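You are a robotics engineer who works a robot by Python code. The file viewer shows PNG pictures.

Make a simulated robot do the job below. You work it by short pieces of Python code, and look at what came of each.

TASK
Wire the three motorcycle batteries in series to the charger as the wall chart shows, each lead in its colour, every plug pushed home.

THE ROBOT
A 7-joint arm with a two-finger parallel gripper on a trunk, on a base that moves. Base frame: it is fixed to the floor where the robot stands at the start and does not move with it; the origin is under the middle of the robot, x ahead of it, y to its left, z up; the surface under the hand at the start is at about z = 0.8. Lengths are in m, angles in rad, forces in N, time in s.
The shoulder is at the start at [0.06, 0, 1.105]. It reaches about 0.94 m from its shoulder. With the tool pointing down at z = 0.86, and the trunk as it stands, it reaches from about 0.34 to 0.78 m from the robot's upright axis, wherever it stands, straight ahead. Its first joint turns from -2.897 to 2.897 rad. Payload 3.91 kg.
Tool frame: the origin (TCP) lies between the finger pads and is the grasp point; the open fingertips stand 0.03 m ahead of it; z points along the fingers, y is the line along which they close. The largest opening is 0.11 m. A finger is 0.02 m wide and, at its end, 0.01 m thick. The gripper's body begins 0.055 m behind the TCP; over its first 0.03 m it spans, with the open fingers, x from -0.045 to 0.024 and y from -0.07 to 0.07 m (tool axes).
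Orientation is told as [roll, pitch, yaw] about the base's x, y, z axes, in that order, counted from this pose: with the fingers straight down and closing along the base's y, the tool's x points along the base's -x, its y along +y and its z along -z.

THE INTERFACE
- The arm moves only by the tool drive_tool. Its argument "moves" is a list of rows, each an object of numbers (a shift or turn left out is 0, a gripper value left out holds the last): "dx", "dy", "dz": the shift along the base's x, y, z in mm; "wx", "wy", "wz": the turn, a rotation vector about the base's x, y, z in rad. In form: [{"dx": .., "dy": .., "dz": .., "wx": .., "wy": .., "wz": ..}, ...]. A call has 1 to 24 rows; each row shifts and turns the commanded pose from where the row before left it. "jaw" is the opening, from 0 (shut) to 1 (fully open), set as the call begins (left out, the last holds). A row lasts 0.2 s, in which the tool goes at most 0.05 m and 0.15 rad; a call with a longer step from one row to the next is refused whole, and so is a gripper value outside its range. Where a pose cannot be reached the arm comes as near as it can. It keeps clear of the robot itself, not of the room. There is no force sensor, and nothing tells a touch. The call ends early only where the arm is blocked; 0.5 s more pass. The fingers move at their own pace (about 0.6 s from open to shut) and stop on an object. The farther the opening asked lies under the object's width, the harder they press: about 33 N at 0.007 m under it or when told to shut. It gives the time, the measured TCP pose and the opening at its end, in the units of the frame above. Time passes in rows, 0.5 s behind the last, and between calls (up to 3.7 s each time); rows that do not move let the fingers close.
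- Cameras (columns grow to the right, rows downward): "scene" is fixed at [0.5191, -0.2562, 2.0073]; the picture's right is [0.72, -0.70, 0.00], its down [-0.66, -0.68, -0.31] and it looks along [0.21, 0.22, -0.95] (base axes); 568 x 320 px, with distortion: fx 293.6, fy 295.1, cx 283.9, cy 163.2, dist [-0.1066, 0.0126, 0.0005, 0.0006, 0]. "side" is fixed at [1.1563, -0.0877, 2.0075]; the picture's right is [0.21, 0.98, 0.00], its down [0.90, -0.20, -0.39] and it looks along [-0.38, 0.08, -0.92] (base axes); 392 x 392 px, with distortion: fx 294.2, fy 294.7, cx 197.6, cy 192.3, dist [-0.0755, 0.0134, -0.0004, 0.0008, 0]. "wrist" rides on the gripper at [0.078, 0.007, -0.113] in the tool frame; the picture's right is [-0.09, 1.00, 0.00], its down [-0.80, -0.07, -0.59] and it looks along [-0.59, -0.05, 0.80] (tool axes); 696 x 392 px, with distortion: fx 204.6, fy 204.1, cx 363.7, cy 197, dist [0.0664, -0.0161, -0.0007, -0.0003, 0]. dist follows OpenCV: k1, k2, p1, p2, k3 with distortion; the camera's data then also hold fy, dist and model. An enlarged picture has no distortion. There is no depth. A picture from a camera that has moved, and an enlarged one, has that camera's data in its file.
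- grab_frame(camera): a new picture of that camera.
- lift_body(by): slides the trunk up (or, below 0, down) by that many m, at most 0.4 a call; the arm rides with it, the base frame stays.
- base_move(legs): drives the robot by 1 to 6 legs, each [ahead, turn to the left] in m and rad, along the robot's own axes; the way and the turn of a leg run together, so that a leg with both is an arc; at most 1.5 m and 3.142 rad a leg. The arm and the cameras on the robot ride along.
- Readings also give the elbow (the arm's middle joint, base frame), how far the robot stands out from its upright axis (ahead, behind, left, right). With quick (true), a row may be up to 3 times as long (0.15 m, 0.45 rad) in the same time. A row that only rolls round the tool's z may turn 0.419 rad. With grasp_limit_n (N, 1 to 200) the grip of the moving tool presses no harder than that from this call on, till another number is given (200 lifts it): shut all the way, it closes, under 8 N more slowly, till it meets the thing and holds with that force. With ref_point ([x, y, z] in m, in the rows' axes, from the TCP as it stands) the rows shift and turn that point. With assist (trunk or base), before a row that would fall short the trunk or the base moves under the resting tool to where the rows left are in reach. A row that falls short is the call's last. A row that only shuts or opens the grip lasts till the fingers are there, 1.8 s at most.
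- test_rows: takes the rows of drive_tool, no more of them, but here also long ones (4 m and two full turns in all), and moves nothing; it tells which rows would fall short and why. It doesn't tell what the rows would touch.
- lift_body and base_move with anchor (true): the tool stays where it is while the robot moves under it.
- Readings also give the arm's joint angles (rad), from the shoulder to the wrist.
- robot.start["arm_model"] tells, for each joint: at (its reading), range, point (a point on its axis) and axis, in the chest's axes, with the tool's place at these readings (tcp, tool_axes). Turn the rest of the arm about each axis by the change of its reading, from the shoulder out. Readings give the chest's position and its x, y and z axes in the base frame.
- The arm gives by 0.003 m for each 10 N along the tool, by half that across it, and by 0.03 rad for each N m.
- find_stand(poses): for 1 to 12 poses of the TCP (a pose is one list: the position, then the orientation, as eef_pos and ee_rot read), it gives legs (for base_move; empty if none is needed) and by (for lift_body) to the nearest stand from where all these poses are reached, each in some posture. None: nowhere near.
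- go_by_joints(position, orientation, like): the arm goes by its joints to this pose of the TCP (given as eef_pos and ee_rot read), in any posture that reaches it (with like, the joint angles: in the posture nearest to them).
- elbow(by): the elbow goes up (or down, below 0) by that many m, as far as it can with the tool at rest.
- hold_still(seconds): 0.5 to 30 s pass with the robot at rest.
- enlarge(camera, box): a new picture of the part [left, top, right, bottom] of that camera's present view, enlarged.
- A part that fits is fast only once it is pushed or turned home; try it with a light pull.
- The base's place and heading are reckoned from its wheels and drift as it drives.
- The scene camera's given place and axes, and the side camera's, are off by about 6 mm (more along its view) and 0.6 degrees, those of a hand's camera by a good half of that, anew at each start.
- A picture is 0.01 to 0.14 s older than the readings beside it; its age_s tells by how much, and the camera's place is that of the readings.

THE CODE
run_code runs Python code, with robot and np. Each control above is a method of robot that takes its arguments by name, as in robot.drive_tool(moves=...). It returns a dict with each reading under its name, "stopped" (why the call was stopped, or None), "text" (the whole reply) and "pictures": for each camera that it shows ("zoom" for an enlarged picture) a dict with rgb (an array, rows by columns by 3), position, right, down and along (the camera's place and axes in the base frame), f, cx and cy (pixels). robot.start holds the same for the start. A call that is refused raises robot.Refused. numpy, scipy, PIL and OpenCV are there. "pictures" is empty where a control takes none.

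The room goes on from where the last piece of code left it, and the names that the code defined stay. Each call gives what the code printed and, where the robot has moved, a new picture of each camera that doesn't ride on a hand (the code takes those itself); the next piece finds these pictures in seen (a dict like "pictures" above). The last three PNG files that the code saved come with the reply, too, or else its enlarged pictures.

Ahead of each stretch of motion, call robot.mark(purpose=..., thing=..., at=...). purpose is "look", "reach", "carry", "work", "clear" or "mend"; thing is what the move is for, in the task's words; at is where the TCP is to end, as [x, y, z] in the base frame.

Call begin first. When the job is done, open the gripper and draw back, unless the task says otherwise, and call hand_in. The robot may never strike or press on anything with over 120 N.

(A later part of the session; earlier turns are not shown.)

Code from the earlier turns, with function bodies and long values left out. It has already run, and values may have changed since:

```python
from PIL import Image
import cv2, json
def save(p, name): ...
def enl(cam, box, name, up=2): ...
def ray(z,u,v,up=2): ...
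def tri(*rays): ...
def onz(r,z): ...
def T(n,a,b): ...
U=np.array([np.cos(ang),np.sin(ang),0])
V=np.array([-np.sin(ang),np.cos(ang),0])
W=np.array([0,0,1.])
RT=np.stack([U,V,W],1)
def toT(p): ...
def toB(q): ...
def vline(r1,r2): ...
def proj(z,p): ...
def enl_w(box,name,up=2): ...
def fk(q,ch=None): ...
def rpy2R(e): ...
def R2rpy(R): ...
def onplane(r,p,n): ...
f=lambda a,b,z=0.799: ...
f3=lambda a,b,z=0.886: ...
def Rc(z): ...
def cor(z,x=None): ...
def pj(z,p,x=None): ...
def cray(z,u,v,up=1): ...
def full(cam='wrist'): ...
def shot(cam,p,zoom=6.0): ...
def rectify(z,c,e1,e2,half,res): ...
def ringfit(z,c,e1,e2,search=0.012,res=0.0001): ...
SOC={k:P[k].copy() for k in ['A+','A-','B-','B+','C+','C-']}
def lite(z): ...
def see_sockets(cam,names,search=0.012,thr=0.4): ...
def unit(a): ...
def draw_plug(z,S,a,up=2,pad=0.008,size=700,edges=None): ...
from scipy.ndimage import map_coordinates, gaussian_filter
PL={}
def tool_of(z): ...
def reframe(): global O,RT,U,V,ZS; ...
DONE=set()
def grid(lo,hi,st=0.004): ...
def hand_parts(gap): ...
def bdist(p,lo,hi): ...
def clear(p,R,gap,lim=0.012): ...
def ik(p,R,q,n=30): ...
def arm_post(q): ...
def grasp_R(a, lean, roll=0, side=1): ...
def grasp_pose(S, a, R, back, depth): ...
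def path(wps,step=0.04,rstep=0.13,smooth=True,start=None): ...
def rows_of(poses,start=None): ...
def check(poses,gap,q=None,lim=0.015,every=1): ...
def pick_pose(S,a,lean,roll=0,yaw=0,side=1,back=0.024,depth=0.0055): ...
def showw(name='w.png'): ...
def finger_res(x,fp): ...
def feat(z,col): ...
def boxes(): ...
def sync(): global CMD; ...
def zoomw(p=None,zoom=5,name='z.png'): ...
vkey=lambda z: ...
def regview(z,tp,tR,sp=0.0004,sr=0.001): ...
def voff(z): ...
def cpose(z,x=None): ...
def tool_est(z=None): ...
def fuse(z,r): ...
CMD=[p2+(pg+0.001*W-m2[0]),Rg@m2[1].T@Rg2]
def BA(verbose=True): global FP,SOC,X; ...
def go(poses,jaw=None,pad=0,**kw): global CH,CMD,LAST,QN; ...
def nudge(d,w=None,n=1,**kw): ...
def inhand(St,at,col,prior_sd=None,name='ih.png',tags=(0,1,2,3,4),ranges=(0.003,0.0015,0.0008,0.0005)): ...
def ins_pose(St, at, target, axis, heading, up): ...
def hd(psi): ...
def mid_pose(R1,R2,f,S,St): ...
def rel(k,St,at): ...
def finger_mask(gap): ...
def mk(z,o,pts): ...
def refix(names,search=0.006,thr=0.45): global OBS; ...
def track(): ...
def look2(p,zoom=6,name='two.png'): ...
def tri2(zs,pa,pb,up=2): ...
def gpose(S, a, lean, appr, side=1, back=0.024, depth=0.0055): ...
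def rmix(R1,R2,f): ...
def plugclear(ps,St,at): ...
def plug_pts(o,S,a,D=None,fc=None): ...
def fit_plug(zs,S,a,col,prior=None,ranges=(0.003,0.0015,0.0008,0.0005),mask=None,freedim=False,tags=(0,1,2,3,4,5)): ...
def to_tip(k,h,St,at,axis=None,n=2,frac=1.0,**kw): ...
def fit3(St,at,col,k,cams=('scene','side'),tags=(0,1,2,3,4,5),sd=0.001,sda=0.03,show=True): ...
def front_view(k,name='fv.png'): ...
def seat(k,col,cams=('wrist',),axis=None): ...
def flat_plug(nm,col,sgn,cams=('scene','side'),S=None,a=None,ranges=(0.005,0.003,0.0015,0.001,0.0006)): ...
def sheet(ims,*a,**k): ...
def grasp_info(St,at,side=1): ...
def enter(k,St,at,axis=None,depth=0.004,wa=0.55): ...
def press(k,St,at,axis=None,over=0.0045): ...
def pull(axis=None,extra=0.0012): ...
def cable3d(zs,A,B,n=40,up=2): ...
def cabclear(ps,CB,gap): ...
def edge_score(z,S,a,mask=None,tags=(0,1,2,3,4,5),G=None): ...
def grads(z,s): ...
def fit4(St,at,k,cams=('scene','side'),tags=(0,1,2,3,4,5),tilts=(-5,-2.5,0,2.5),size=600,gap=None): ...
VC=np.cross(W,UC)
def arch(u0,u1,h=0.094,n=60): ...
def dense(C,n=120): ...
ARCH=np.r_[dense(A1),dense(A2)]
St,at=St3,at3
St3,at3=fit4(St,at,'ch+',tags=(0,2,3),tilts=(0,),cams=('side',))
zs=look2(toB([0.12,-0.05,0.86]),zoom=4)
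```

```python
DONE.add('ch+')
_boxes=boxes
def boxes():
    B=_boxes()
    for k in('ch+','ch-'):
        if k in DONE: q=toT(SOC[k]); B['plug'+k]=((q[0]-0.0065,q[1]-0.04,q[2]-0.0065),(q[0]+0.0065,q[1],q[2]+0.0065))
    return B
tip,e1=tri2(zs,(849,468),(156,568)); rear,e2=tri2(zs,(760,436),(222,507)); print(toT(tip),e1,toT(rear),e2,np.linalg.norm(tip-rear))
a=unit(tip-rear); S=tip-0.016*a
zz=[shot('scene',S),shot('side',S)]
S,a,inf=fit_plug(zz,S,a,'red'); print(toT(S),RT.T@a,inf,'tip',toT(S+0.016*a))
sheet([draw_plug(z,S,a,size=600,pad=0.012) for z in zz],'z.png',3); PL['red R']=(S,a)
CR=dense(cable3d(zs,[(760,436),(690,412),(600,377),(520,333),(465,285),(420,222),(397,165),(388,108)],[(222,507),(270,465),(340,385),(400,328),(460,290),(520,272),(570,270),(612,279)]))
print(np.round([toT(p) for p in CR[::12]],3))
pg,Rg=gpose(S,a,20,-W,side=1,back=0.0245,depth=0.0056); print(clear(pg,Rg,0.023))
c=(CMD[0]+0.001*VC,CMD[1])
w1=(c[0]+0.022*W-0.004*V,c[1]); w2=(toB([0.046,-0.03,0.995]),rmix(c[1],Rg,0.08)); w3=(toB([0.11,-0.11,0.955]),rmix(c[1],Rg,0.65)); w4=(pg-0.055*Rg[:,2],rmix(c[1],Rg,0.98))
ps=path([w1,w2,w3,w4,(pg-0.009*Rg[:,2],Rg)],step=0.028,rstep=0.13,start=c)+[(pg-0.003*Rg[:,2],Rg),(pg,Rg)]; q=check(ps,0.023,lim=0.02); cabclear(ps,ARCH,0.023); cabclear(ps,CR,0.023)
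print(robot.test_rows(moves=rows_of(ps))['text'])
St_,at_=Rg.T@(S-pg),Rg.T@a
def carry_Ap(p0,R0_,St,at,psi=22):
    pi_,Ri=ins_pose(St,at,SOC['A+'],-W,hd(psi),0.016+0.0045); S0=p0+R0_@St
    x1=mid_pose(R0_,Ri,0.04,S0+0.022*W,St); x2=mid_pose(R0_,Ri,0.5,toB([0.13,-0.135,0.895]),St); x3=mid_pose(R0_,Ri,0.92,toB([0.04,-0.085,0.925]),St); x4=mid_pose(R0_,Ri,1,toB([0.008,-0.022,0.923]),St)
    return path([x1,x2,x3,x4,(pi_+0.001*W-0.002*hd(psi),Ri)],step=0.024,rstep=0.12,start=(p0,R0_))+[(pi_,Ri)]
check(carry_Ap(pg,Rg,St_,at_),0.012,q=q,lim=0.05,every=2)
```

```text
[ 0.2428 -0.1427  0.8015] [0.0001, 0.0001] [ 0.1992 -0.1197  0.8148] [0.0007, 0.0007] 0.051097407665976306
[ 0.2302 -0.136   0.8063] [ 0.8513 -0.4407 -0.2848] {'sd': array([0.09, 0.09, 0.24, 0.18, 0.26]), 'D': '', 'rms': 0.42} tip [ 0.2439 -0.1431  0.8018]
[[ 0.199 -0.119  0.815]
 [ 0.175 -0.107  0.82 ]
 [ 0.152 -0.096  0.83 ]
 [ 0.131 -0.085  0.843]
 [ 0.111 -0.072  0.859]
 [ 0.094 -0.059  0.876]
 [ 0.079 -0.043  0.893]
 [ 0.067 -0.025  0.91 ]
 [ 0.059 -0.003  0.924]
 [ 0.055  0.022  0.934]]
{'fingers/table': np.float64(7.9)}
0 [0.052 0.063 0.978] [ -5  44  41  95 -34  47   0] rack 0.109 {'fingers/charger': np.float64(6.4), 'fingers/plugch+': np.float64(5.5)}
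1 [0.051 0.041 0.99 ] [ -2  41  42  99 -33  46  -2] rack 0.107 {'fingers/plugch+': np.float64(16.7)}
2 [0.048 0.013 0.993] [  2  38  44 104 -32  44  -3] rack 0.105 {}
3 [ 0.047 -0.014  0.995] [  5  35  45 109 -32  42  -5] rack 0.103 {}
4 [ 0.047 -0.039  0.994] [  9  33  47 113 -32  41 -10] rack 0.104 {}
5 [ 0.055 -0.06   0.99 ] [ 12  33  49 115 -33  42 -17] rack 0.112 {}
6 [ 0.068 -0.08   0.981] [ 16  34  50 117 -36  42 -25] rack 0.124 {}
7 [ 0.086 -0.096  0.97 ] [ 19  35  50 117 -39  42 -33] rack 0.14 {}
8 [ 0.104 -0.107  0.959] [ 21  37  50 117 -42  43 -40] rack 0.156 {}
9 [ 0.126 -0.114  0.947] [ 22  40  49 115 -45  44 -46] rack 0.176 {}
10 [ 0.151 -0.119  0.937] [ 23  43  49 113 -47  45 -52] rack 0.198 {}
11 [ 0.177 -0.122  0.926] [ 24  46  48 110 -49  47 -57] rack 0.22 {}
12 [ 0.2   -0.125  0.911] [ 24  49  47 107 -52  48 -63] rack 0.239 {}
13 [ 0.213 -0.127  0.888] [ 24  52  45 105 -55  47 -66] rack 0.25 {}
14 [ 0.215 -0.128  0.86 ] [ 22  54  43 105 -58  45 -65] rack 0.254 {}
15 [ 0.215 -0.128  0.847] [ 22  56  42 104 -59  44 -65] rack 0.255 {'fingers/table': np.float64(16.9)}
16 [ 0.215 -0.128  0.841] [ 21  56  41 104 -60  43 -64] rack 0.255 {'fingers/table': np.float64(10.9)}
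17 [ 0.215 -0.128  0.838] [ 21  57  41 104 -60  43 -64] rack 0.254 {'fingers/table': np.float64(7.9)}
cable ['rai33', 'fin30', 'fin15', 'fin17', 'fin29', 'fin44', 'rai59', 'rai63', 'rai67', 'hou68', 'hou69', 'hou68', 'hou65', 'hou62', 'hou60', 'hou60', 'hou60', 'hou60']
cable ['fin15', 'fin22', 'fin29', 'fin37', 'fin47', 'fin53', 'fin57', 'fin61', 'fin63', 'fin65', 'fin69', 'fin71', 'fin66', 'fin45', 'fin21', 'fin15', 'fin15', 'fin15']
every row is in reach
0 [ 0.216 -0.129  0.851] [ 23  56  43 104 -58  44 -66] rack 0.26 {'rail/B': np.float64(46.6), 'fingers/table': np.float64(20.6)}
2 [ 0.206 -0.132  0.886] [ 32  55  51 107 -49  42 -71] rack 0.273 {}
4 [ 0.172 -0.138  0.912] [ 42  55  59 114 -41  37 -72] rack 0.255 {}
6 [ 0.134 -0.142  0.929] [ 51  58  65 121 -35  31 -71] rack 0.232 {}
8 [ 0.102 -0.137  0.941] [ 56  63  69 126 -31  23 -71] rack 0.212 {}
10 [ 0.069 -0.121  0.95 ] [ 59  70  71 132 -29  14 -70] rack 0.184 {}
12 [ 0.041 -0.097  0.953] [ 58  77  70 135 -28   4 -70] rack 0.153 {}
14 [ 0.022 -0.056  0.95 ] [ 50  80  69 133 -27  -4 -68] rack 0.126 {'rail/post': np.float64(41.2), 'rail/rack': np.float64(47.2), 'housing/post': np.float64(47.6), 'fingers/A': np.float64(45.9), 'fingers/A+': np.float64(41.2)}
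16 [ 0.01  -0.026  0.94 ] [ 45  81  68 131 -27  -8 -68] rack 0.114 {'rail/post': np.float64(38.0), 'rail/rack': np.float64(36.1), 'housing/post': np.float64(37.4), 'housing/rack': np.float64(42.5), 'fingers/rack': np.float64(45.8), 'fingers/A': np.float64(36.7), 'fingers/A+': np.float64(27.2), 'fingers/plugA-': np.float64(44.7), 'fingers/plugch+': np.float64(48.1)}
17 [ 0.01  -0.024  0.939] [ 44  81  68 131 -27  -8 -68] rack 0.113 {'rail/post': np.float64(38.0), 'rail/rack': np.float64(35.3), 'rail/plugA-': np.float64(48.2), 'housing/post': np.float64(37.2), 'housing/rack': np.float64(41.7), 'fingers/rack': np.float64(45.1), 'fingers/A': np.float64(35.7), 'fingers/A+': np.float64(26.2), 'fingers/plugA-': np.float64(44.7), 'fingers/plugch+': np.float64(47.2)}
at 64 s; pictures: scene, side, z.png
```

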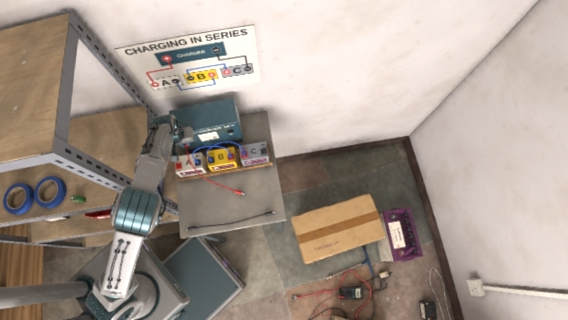

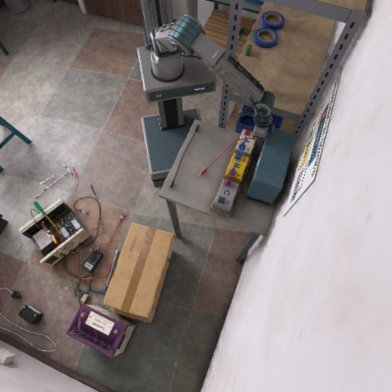

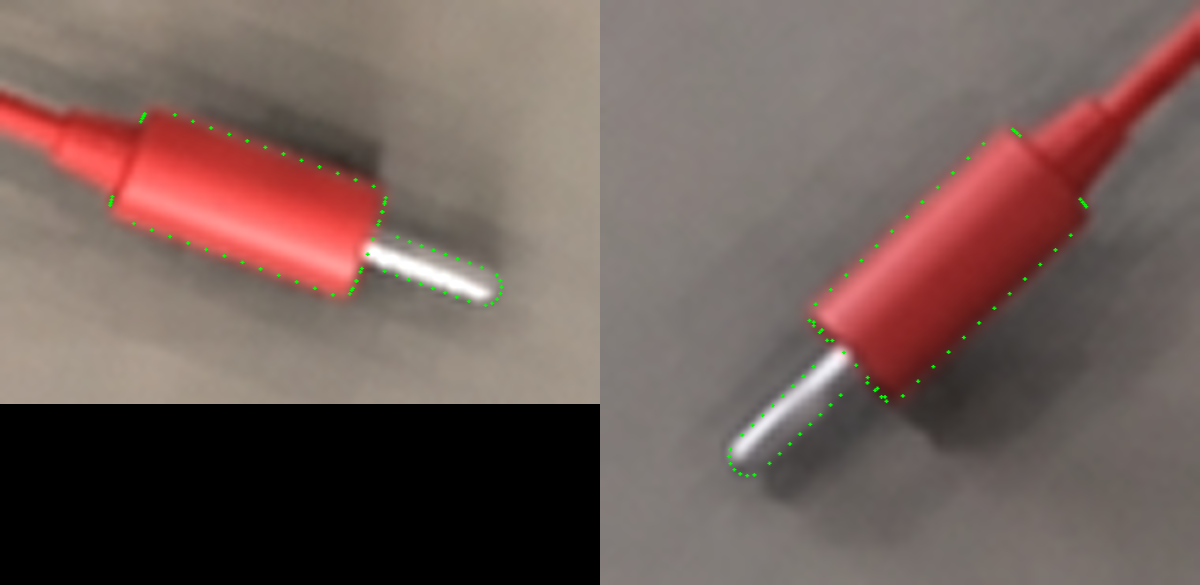

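```python
pg,Rg=gpose(S,a,20,-W,side=1,back=0.0238,depth=0.0085); print(clear(pg,Rg,0.023))
robot.mark(purpose='clear',thing='red lead plug in charger plus',at=[float(x) for x in w1[0]])
r=go([c],jaw=0.21)
robot.mark(purpose='reach',thing='free plug of the red lead',at=[float(x) for x in pg])
w4=(pg-0.055*Rg[:,2],rmix(c[1],Rg,0.98))
ps=path([w1,w2,w3,w4,(pg-0.009*Rg[:,2],Rg)],step=0.028,rstep=0.13)+[(pg-0.003*Rg[:,2],Rg),(pg,Rg)]
r=go(ps); showw()
tp,tR=tool_est(); St,at=tR.T@(S-tp),tR.T@a; print(St*1000,at); grasp_info(St,at)
z=shot('wrist',S-0.008*a,zoom=5)
S1,a1,inf=fit_plug([z],S,a,'red',prior=lambda S_,a_:np.r_[(S_-S)/0.0008,(a_-a)/0.015],mask=finger_mask(0.023)); grasp_info(tR.T@(S1-tp),tR.T@a1)
Image.fromarray(draw_plug(z,S1,a1,size=700,pad=0.012)).save('z.png')
```

```text
{'fingers/table': np.float64(4.9)}
t 64.2 tcp [0.0528 0.0646 0.9635] err mm [ 0.79 -0.07  0.57] rot mrad [-1.7  0.8  1.3] gap 0.0227 q [ -5  45  40  94 -35  45   1] rack 0.11 chest z 1.1044
t 68.1 tcp [ 0.2167 -0.128   0.8352] err mm [ 1.63  0.22 -0.3 ] rot mrad [-3.   2.4 -2. ] gap 0.0227 q [ 21  57  40 103 -60  43 -64] rack 0.254 chest z 1.1057
[13.9658  0.8045 29.7652] [ 0.9399 -0.0029  0.3413]
back 22.4 depth 8.4 y 0.9
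back 22.9 depth 7.4 y 0.1
at 68 s; pictures: scene, side, w.png, z.png
```

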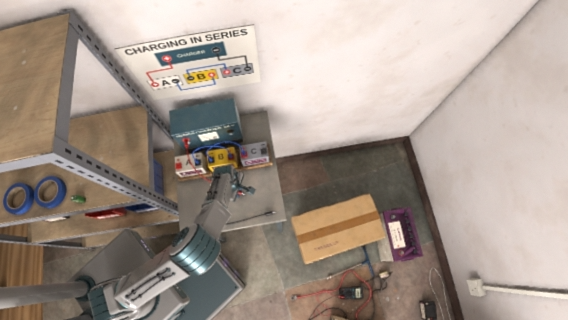

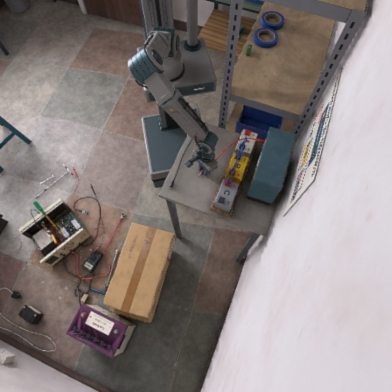

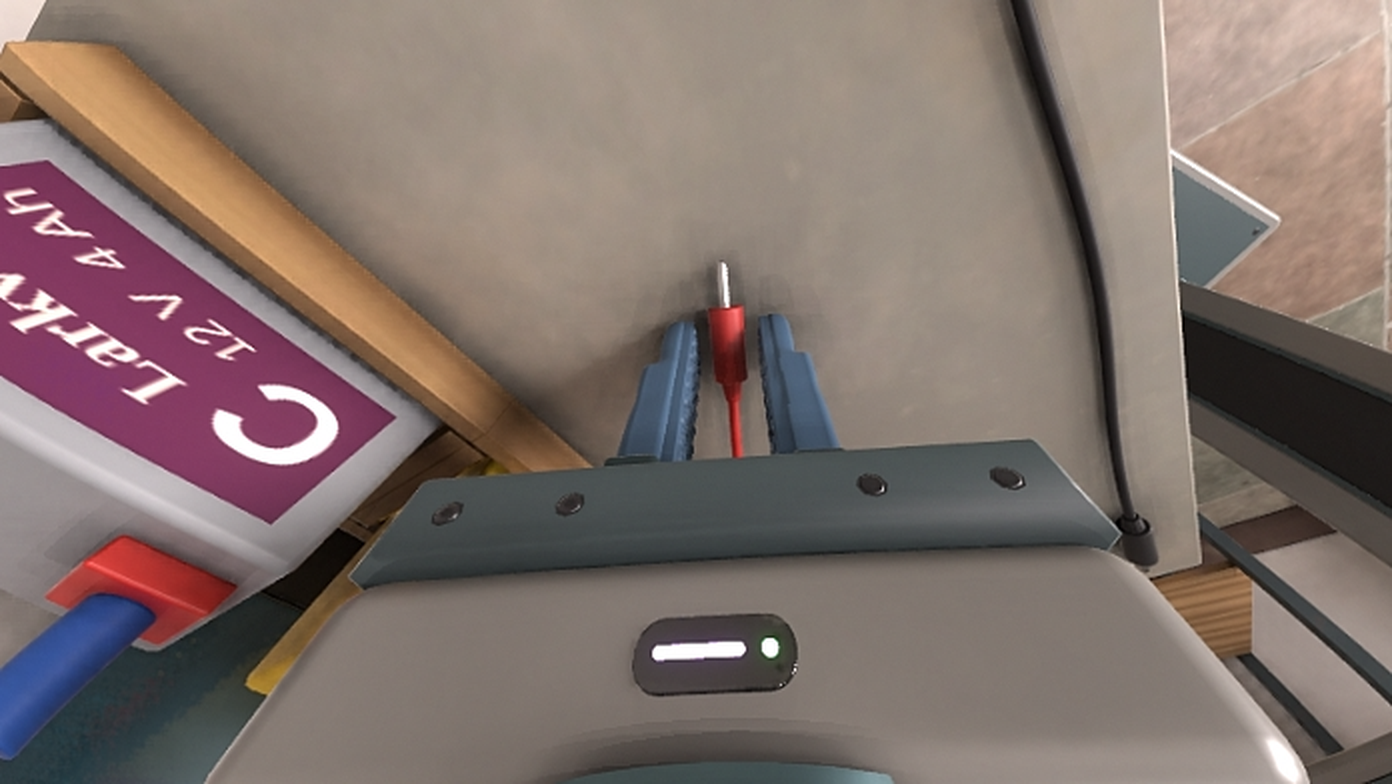

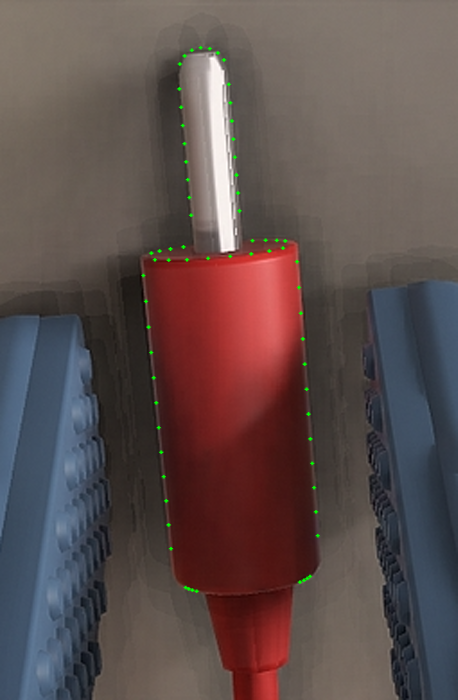

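```python
r=go([],jaw=0,pad=2)
St=tR.T@(S1-tp); at=tR.T@a1; St[1]=0; at[1]=0; at=unit(at)
St,at=fit4(St,at,'A+',cams=(),tilts=(-2,0,2)); grasp_info(St,at)
ps=carry_Ap(CMD[0],CMD[1],St,at); check(ps,0.012,lim=0.03,every=3); plugclear(ps,St,at)
t=robot.test_rows(moves=rows_of(ps))['text']; print(t)
if 'every row' in t and 0.009<r['finger_gap']<0.014:
    robot.mark(purpose='carry',thing='red lead plug to battery A plus',at=[float(x) for x in ps[-1][0]-0.021*W])
    r=go(ps); showw()
    refix(list(SOC),thr=0.5)
    St3,at3=fit4(St,at,'A+',tilts=(-6,-3,0,3))
    zs=look2(toB([0.05,-0.03,0.95]),zoom=5)
```

```text
t 68.9 tcp [ 0.2166 -0.1278  0.8357] err mm [1.47 0.43 0.18] rot mrad [-2.2  1.3 -2.7] gap 0.0117 q [ 21  57  40 103 -60  43 -64] rack 0.254 chest z 1.1057
-2 -24.17 [12.83 -0.12 33.36] lean 24.0 tip [ 243.05 -141.39  -95.74]
0 -24.17 [12.84 -0.12 33.34] lean 24.0 tip [ 243.06 -141.39  -95.71]
2 -24.17 [12.82 -0.13 33.39] lean 24.0 tip [ 243.04 -141.38  -95.77]
tip - socket (u,v,z mm) [ 243.04 -141.38  -95.77] shoulder [ 229.71 -134.55  -90.15] axis [ 0.8333 -0.4268 -0.3514]
back 22.2 depth 6.2 y -0.0
0 [ 0.216 -0.129  0.849] [ 22  56  42 104 -58  43 -66] rack 0.259 {'fingers/table': np.float64(18.1)}
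3 [ 0.186 -0.136  0.901] [ 37  54  54 111 -44  39 -70] rack 0.262 {}
6 [ 0.127 -0.142  0.932] [ 51  57  65 122 -35  29 -70] rack 0.226 {}
9 [ 0.074 -0.124  0.949] [ 57  65  70 131 -29  15 -68] rack 0.185 {}
12 [ 0.031 -0.078  0.951] [ 52  73  69 135 -27  -1 -65] rack 0.136 {}
15 [ 0.01  -0.025  0.94 ] [ 42  75  66 131 -26  -8 -64] rack 0.112 {'fingers/A+': np.float64(25.4)}
16 [ 0.009 -0.023  0.939] [ 42  75  66 131 -26  -9 -64] rack 0.112 {'fingers/A+': np.float64(24.4)}
plug clearance [9.2, 27.9, 42.4, 55.6, 66.8, 76.3, 83.6, 90.4, 90.6, 81.6, 71.8, 58.4, 39.5, 25.2, 10.1, 5.5, 4.5]
every row is in reach
t 72.7 tcp [ 0.0096 -0.0235  0.9397] err mm [ 0.15 -0.06  0.62] rot mrad [ 2.5  2.1 -0.7] gap 0.0113 q [ 42  75  66 131 -26  -8 -64] rack 0.112 chest z 1.1043
wrist [-0.47 -0.77  2.74  4.16  0.74  3.49] sd [0.14 0.23 0.21 0.91 0.75 0.42]
rms mm 0.029 max 0.129 ch+ view offs [0.61 0.69 0.85 1.28 0.91 0.77] finger [ 0.0192 -0.3067 -0.5275]
used ['A+', 'ch-']
-6 -34.14 [13.46  0.05 31.62] lean 23.7 tip [ 0.92 -1.68  5.07]
-3 -34.14 [13.46  0.05 31.62] lean 23.7 tip [ 0.93 -1.67  5.07]
0 -34.14 [13.44  0.04 31.66] lean 23.7 tip [ 0.91 -1.65  5.07]
3 -34.14 [13.46  0.05 31.61] lean 23.7 tip [ 0.93 -1.69  5.07]
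tip - socket (u,v,z mm) [ 0.92 -1.68  5.07] shoulder [ 0.82 -1.67 21.07] axis [ 0.0066 -0.0002 -1.    ]
at 73 s; pictures: scene, side, z.png, a.png, b.png
```

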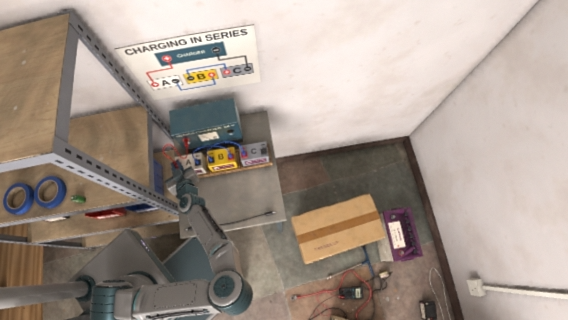

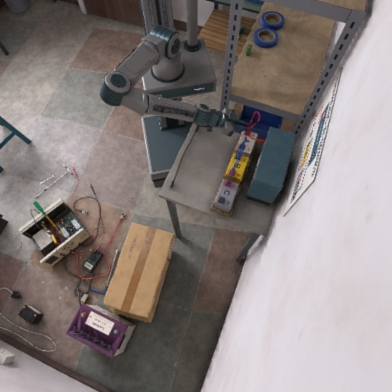

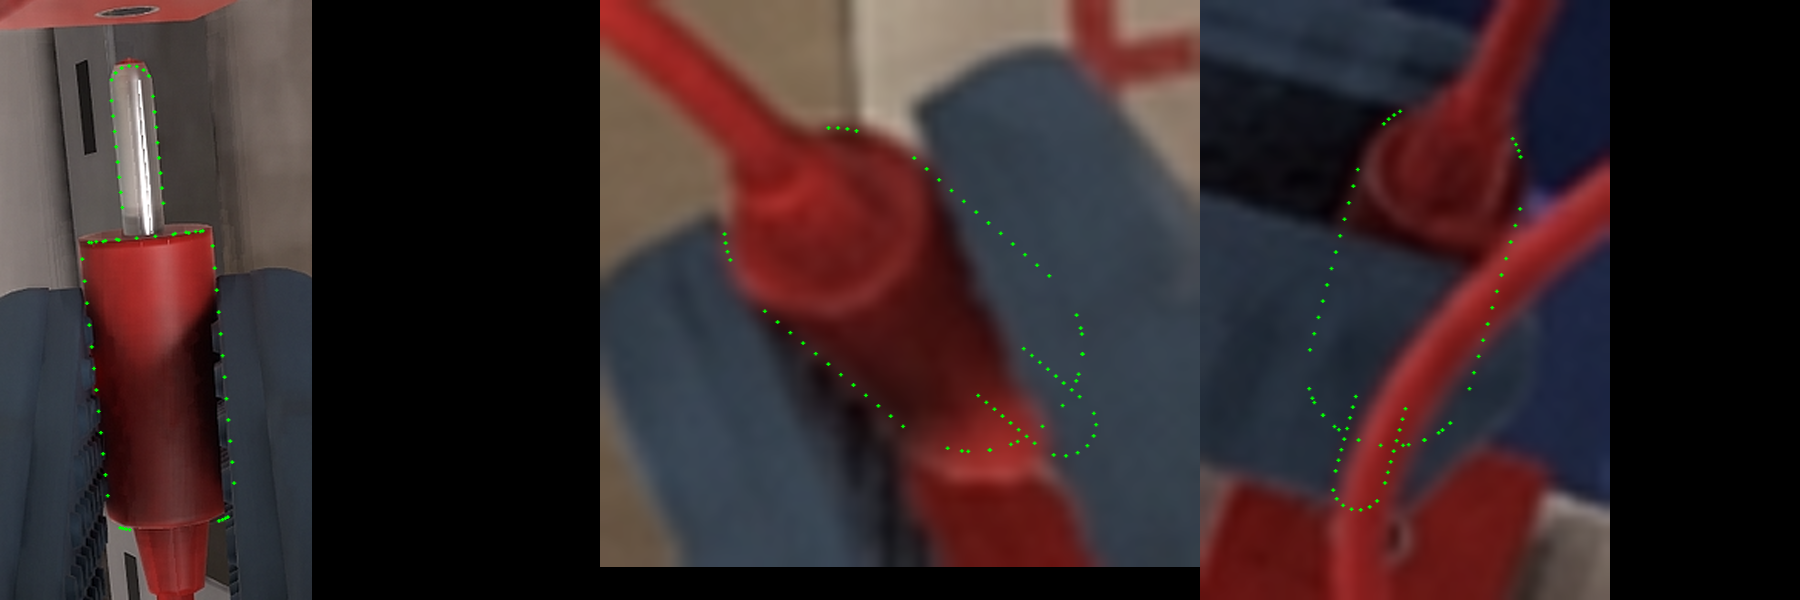

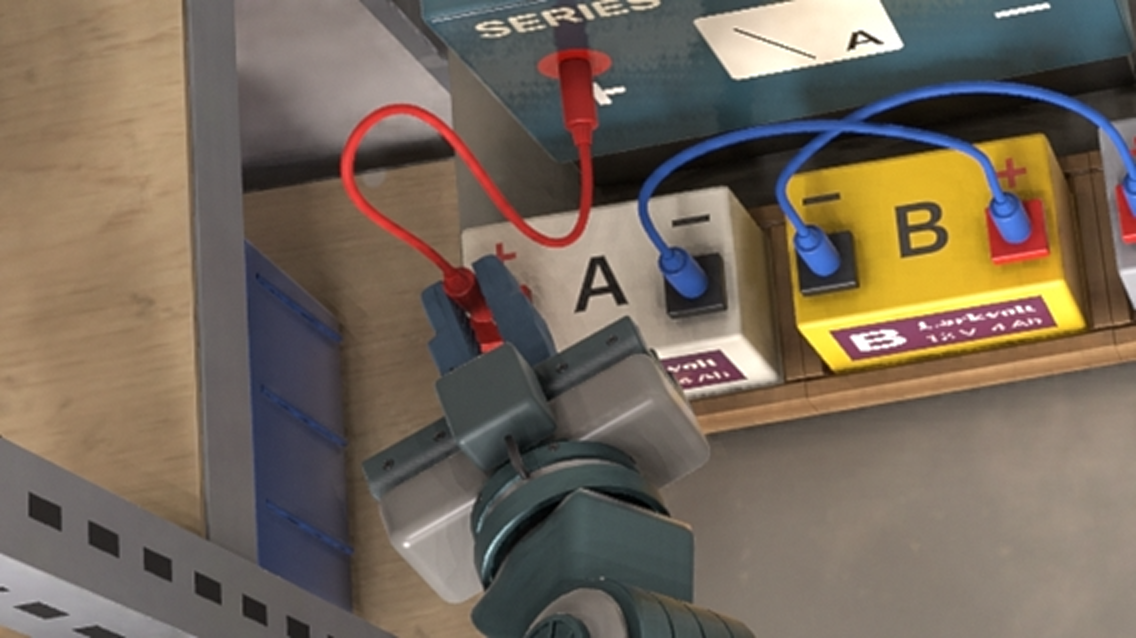

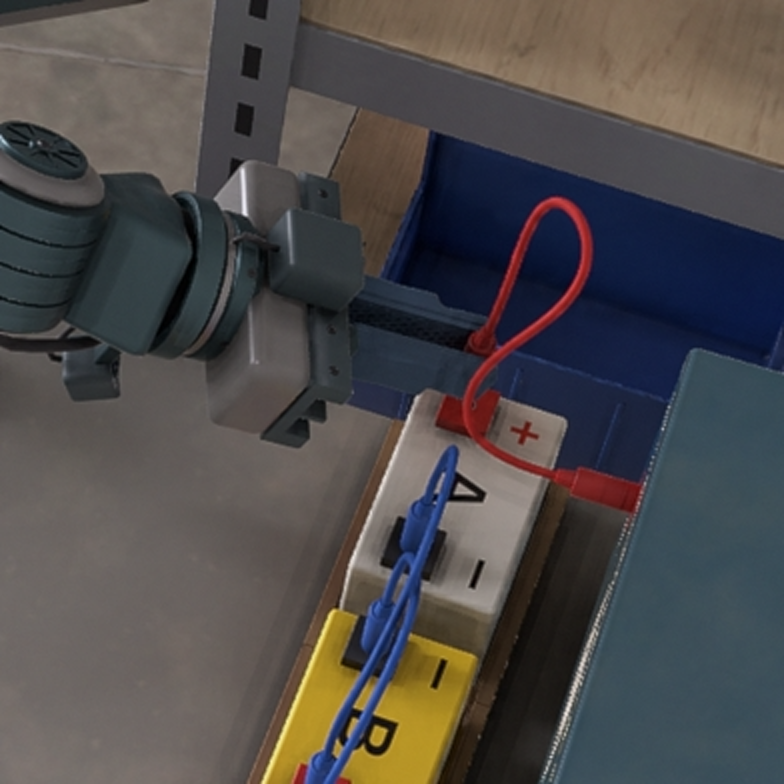

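```python
def edge_score(z,S,a,mask=None,tags=(0,1,2,3,4,5),G=None):
    o,_=cpose(z); pts,out,tag=plug_pts(o,S,a); px=pj(z,pts); n=pj(z,pts+1e-4*out)-px; n/=np.linalg.norm(n,axis=1)[:,None]
    ok=np.isin(tag,tags)&(px>2).all(1)&(px<np.array(z['rgb'].shape[1::-1])-3).all(1)
    if z['cam']!='wrist': ok&=(tag==0)|(tag==2)|(tag==3)
    gx=np.stack([map_coordinates(G[0][...,c],[px[:,1],px[:,0]],order=1,mode='nearest') for c in range(3)],1)
    gy=np.stack([map_coordinates(G[1][...,c],[px[:,1],px[:,0]],order=1,mode='nearest') for c in range(3)],1)
    g=np.linalg.norm(gx*n[:,:1]+gy*n[:,1:],axis=1)
    if mask is not None: ok&=mask
    w=ok.astype(float); s=unit(o-S)@a; w[tag==5]*=np.clip(s/0.045,0,1)
    return (np.sqrt(g+0.002)*w).sum()
def fit5(St,at,k,cams=('scene','side'),tags=(0,1,2,3,4,5),tilts=(-4,-2,0,2),depths=(-1,1),size=700,gap=None):
    from scipy.optimize import minimize
    tp,tR=tool_est(); S=tp+tR@St; a=tR@at
    zs=[shot('wrist',S-0.006*a,zoom=5)]+[shot(c,S) for c in cams]; fm=finger_mask(gap or LAST['finger_gap'])
    mk=[fm(z,cpose(z)[0],plug_pts(cpose(z)[0],S,a)[0]) for z in zs]
    GG=[[grads(z,s if z['cam']=='wrist' else max(1,s/1.4)) for z in zs] for s in(2,0.9)]
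    b2=tR[:,1]; b1=tR@unit(np.array([0,0,1.])-at[2]*at); rv=unit(S-0.016*a-cpose(zs[0])[0]); b3=np.cross(rv,b2); res=[]
    def un(x):
        a_=unit(a+x[3]*b1/20+x[4]*b2/40); return S-0.016*a+(x[0]*b3+2*x[1]*rv+x[2]*b2)/1000+0.016*a_,a_
    for t in tilts:
      for d in depths:
        x=np.array([0,d/2,0,np.radians(t)*20,0.])
        for G in GG:
            f=lambda x:-sum(edge_score(z,*un(x),mask=m,tags=tags,G=g) for z,m,g in zip(zs,mk,G))+0.02*(x**2).sum()
            s=minimize(f,x,method='Nelder-Mead',options=dict(initial_simplex=np.r_[[x],x+0.25*np.eye(5)],xatol=0.02,fatol=0.003,maxfev=200)); x=s.x
        S3,a3=un(x); res.append((s.fun,S3,a3))
    res.sort(key=lambda r:r[0]); last=None
    for f_,S3,a3 in res:
        if last is None or np.linalg.norm(S3-last)>0.0003: print(round(f_,2),np.round(tR.T@(S3-tp)*1000,2),'lean',round(np.degrees(np.arcsin((tR.T@a3)[2])),1),'tip',np.round(RT.T@(S3+0.016*a3-SOC[k])*1000,2)); last=S3
    _,S3,a3=res[0]; St3,at3=tR.T@(S3-tp),tR.T@a3; rel(k,St3,at3)
    sheet([draw_plug(z,S3,a3,pad=0.008,size=size) for z in zs],'z.png',3); return St3,at3
St3,at3=fit5(np.array([0.0145,0,0.0302]),unit([0.945,0,0.326]),'A+')
```

```text
-41.0 [14.71  0.11 29.88] lean 18.7 tip [ 2.14 -4.96  4.7 ]
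-37.62 [14.13  0.09 30.43] lean 21.5 tip [ 1.57 -3.56  4.96]
tip - socket (u,v,z mm) [ 2.14 -4.96  4.7 ] shoulder [ 1.54 -3.65 20.63] axis [ 0.0374 -0.0819 -0.9959]
at 73 s; pictures: none, as the robot has not moved
```

View /workdir/runs/start0/z.png

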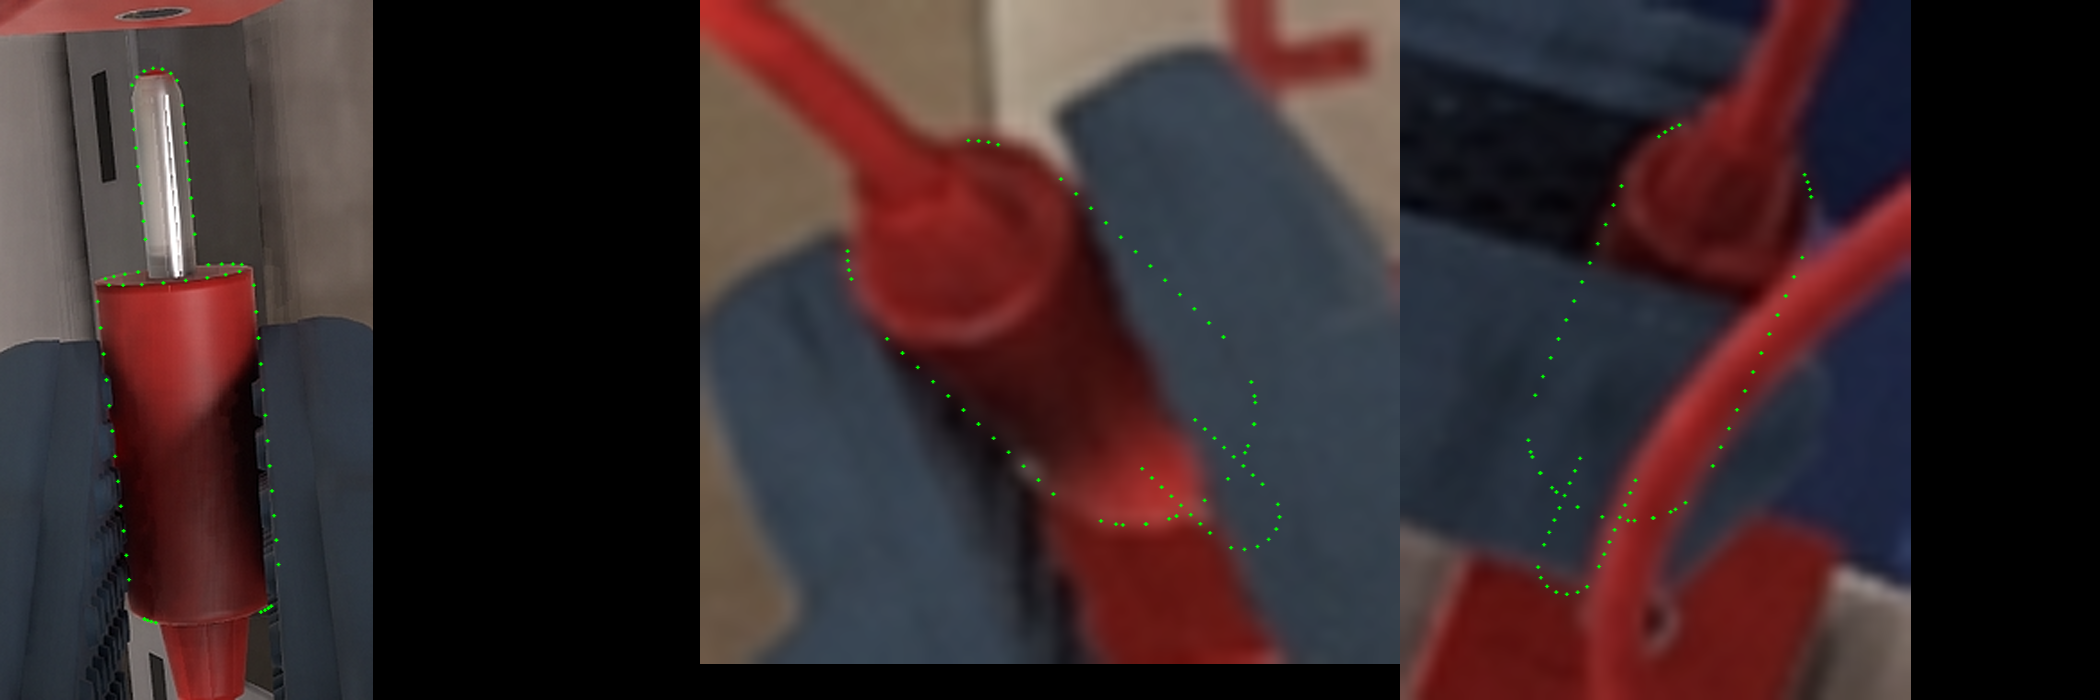

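```python
St,at=St3,at3
robot.mark(purpose='work',thing='red lead plug into battery A plus',at=[float(x) for x in CMD[0]-0.021*W])
r=to_tip('A+',0.003,St,at,n=3)
refix(['A+','ch-'],thr=0.55)
St3,at3=fit5(St,at,'A+',tilts=(-1,1),depths=(0,),size=600)
def front_view(k,name='fv.png',psi=0):
    z=shot('wrist',SOC[k]+0.004*W,zoom=6); ims=[]; h_=hd(psi); e=np.cross(h_,W)
    for dv,e1 in((-0.012,U),(0,e)):
        im=rectify(z,SOC[k]+dv*V+0.004*W,e1,W,(0.016,0.014),0.00005).copy(); h,w=im.shape[:2]
        for x in(-0.012,0,0.012) if dv else (-0.002,0,0.002): cv2.line(im,(int(w//2+round(x/0.00005)),0),(int(w//2+round(x/0.00005)),h),(0,255,0),1)
        cv2.line(im,(0,h//2+80),(w,h//2+80),(0,255,0),1); ims.append(im)
    sheet(ims,name,2)
front_view('A+',psi=22)
```

```text
t 73.8 tcp [ 0.0097 -0.0218  0.9372] err mm [ 0.83 -0.02  1.82] rot mrad [-0.6  1.  -1.7] gap 0.0113 q [ 44  83  68 130 -30  -8 -66] rack 0.114 chest z 1.1043
wrist [-0.47 -0.81  2.73  3.97  0.76  3.6 ] sd [0.14 0.23 0.21 0.9  0.75 0.42]
rms mm 0.028 max 0.123 ch+ view offs [0.61 0.67 0.85 1.3  0.91 0.8 ] finger [ 0.0234 -0.3042 -0.5111]
used ['ch-']
-41.58 [14.84  0.11 29.66] lean 18.3 tip [ 0.51 -0.41  3.77]
tip - socket (u,v,z mm) [ 0.51 -0.41  3.77] shoulder [ 0.54 -0.22 19.77] axis [-0.0017 -0.0116 -0.9999]
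at 74 s; pictures: scene, side, rings.png, z.png, fv.png
```

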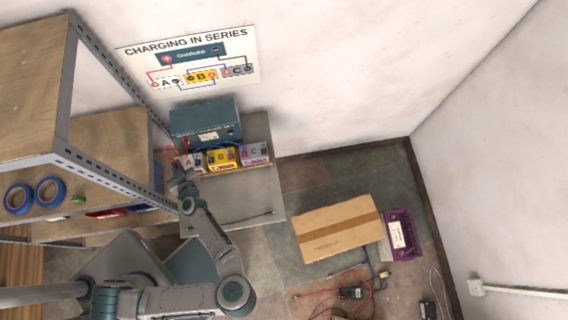

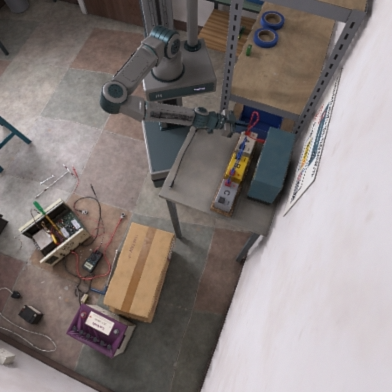

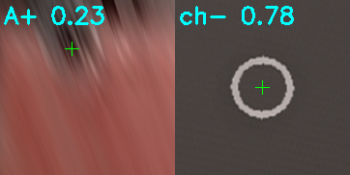

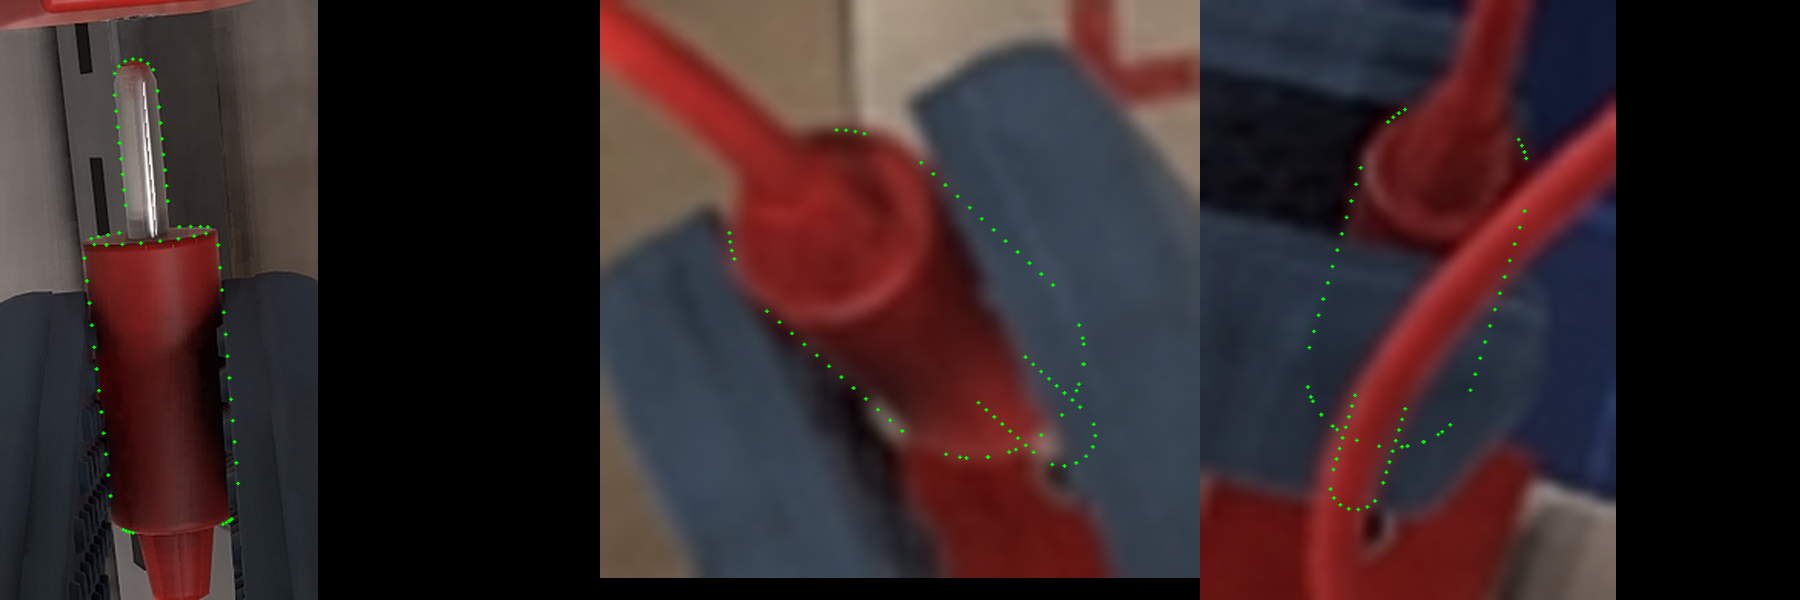

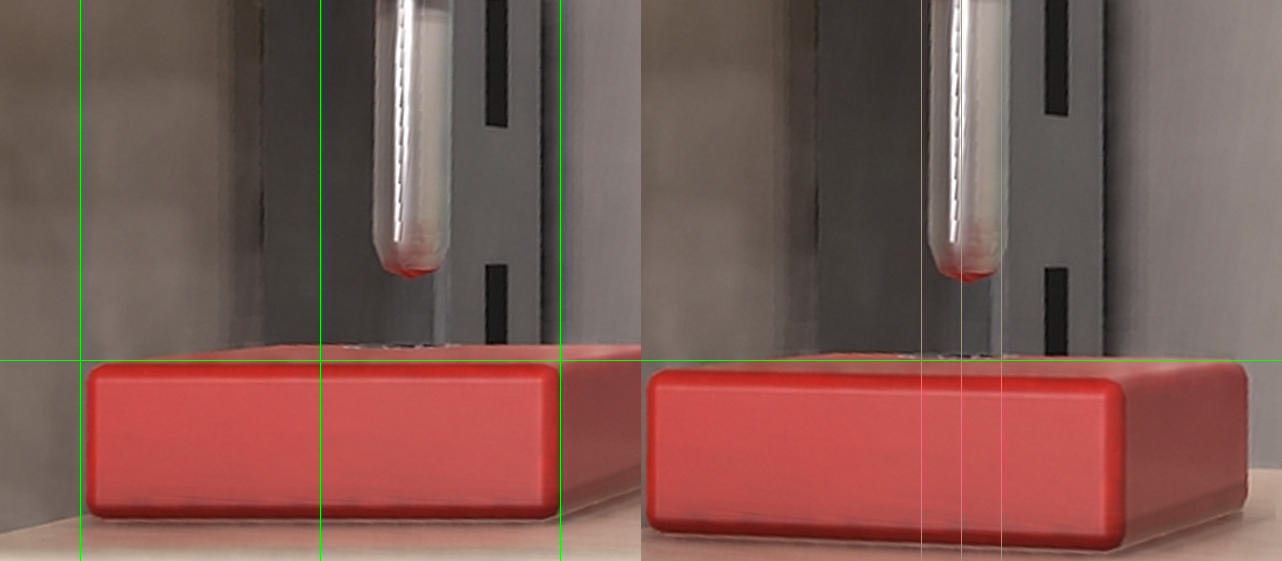

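```python
St,at=St3,at3
r=enter('A+',St,at,depth=0.005,wa=0.75)
refix(['ch-'],thr=0.55)
St3,at3=fit5(St,at,'A+',tags=(0,2,3,5),tilts=(0,),depths=(0,),size=600)
front_view('A+',psi=22)
```

```text
actual [ 0.5148 -0.4067  3.7695] commanded [-0.1789 -0.5052  2.482 ]
t 74.9 tcp [ 0.01   -0.0228  0.9276] err mm [ 1.55 -1.03 -0.09] rot mrad [ 2.4  0.3 -0.4] gap 0.0113 q [ 45  85  67 130 -31  -8 -67] rack 0.114 chest z 1.1043
wrist [-0.5  -0.84  2.83  4.02  0.96  3.61] sd [0.14 0.22 0.21 0.9  0.74 0.41]
rms mm 0.028 max 0.124 ch+ view offs [0.61 0.68 0.88 1.25 1.56 0.8 ] finger [ 0.0074 -0.3078 -0.4685]
used ['ch-']
-30.59 [14.78  0.19 29.84] lean 18.5 tip [-0.17 -0.4  -4.87]
tip - socket (u,v,z mm) [-0.17 -0.4  -4.87] shoulder [-0.05 -0.45 11.13] axis [-0.0075  0.0034 -1.    ]
at 75 s; pictures: scene, side, rings.png, z.png, fv.png
```

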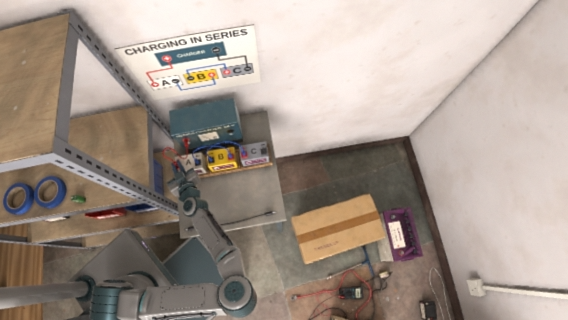

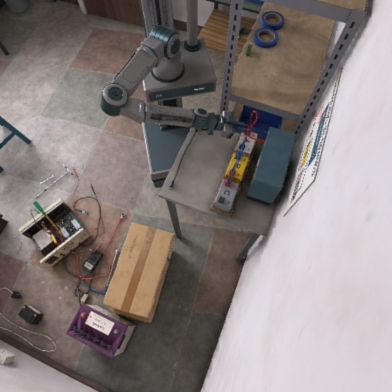

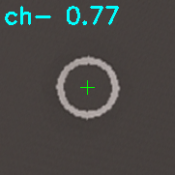

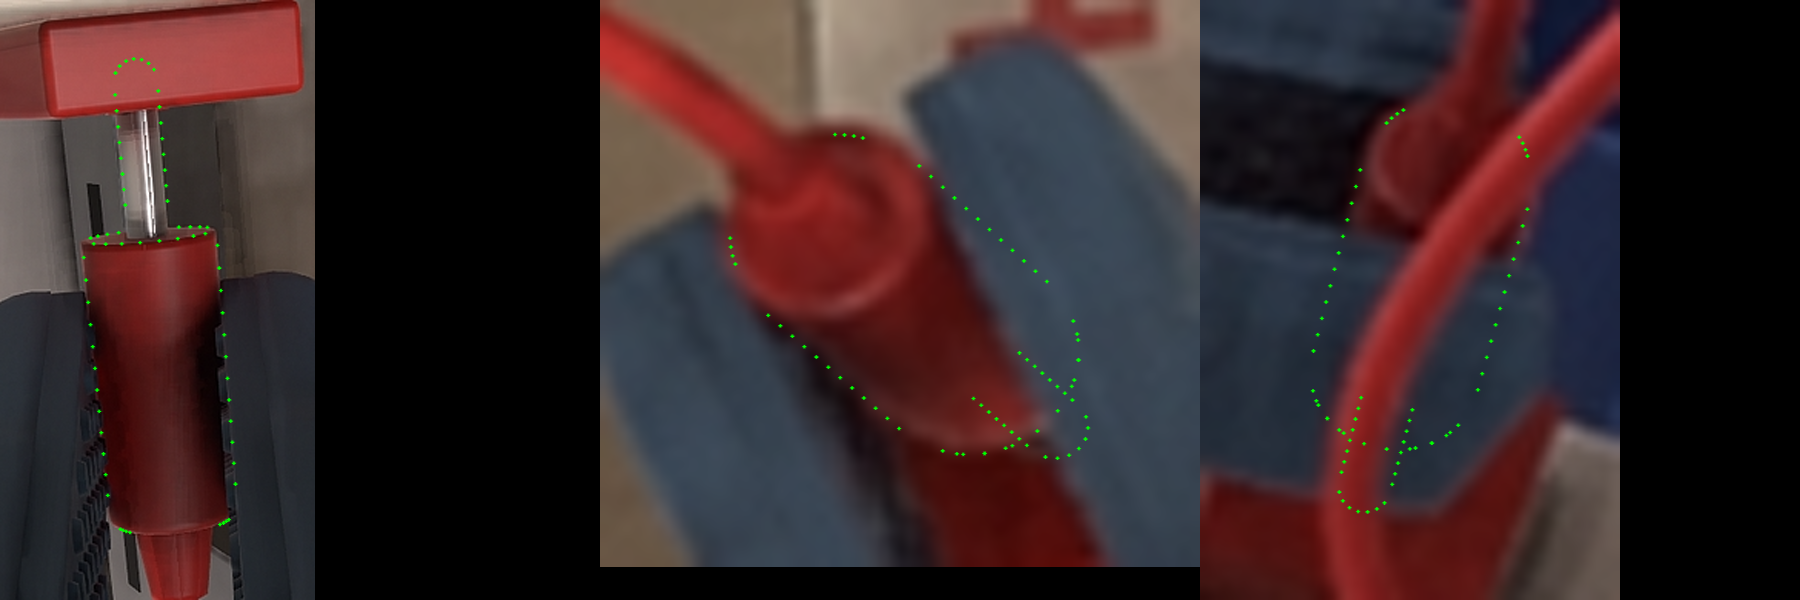

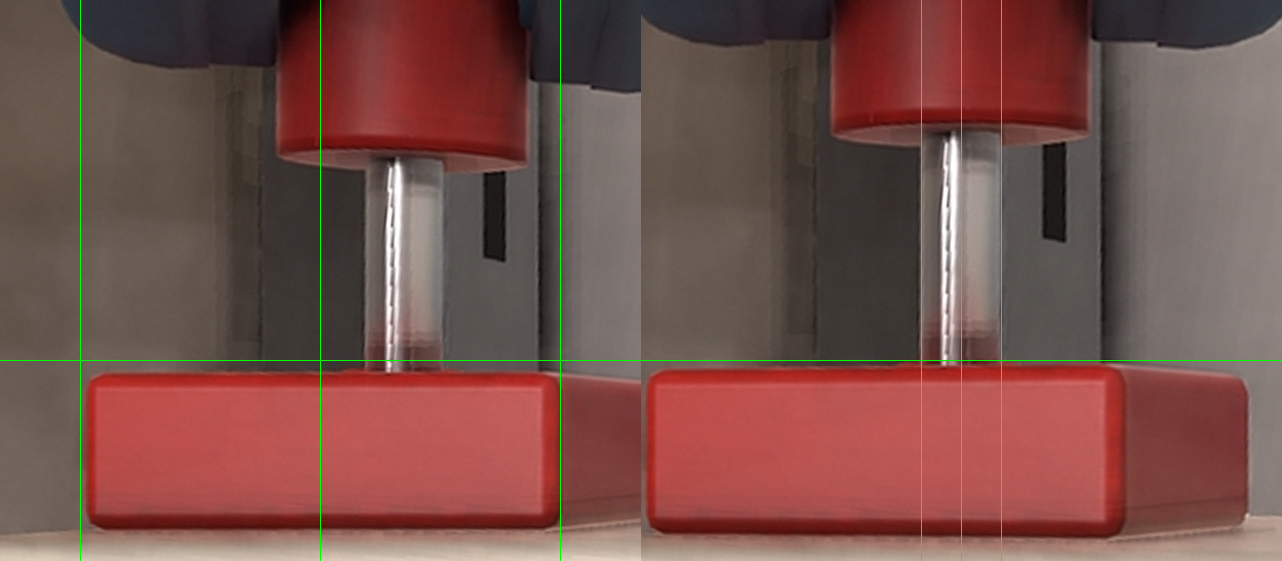

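```python
r=press('A+',St,at,over=0.0048)
refix(['ch-'],thr=0.55); rel('A+',St,at); front_view('A+','fv1.png',22)
tp,tR=tool_est()
if abs((tp+tR@St-SOC['A+'])[2])<0.0007:
    r=pull(extra=0.0010); refix(['ch-'],thr=0.55); rel('A+',St,at); front_view('A+','fv2.png',22); track()
    a_,b_=[np.array(Image.open(f))[:,641:] for f in('fv1.png','fv2.png')]; sheet([a_,b_],'fv.png',2)
    showw()
```

```text
t 76.1 tcp [ 0.0088 -0.0229  0.9153] err mm [ 0.38 -1.08  3.72] rot mrad [8.5 0.1 0.8] gap 0.0113 q [ 44  87  66 129 -33  -8 -67] rack 0.112 chest z 1.1034
wrist [-0.51 -0.83  2.86  4.13  1.02  3.56] sd [0.14 0.22 0.2  0.89 0.74 0.41]
rms mm 0.028 max 0.128 ch+ view offs [0.61 0.69 0.89 1.23 1.51 0.78] finger [-0.0002 -0.3104 -0.4625]
used ['ch-']
tip - socket (u,v,z mm) [ -0.42  -0.82 -16.85] shoulder [-0.45 -0.98 -0.85] axis [ 0.0014  0.0098 -1.    ]
at 76 s; pictures: scene, side, rings.png, fv1.png
```

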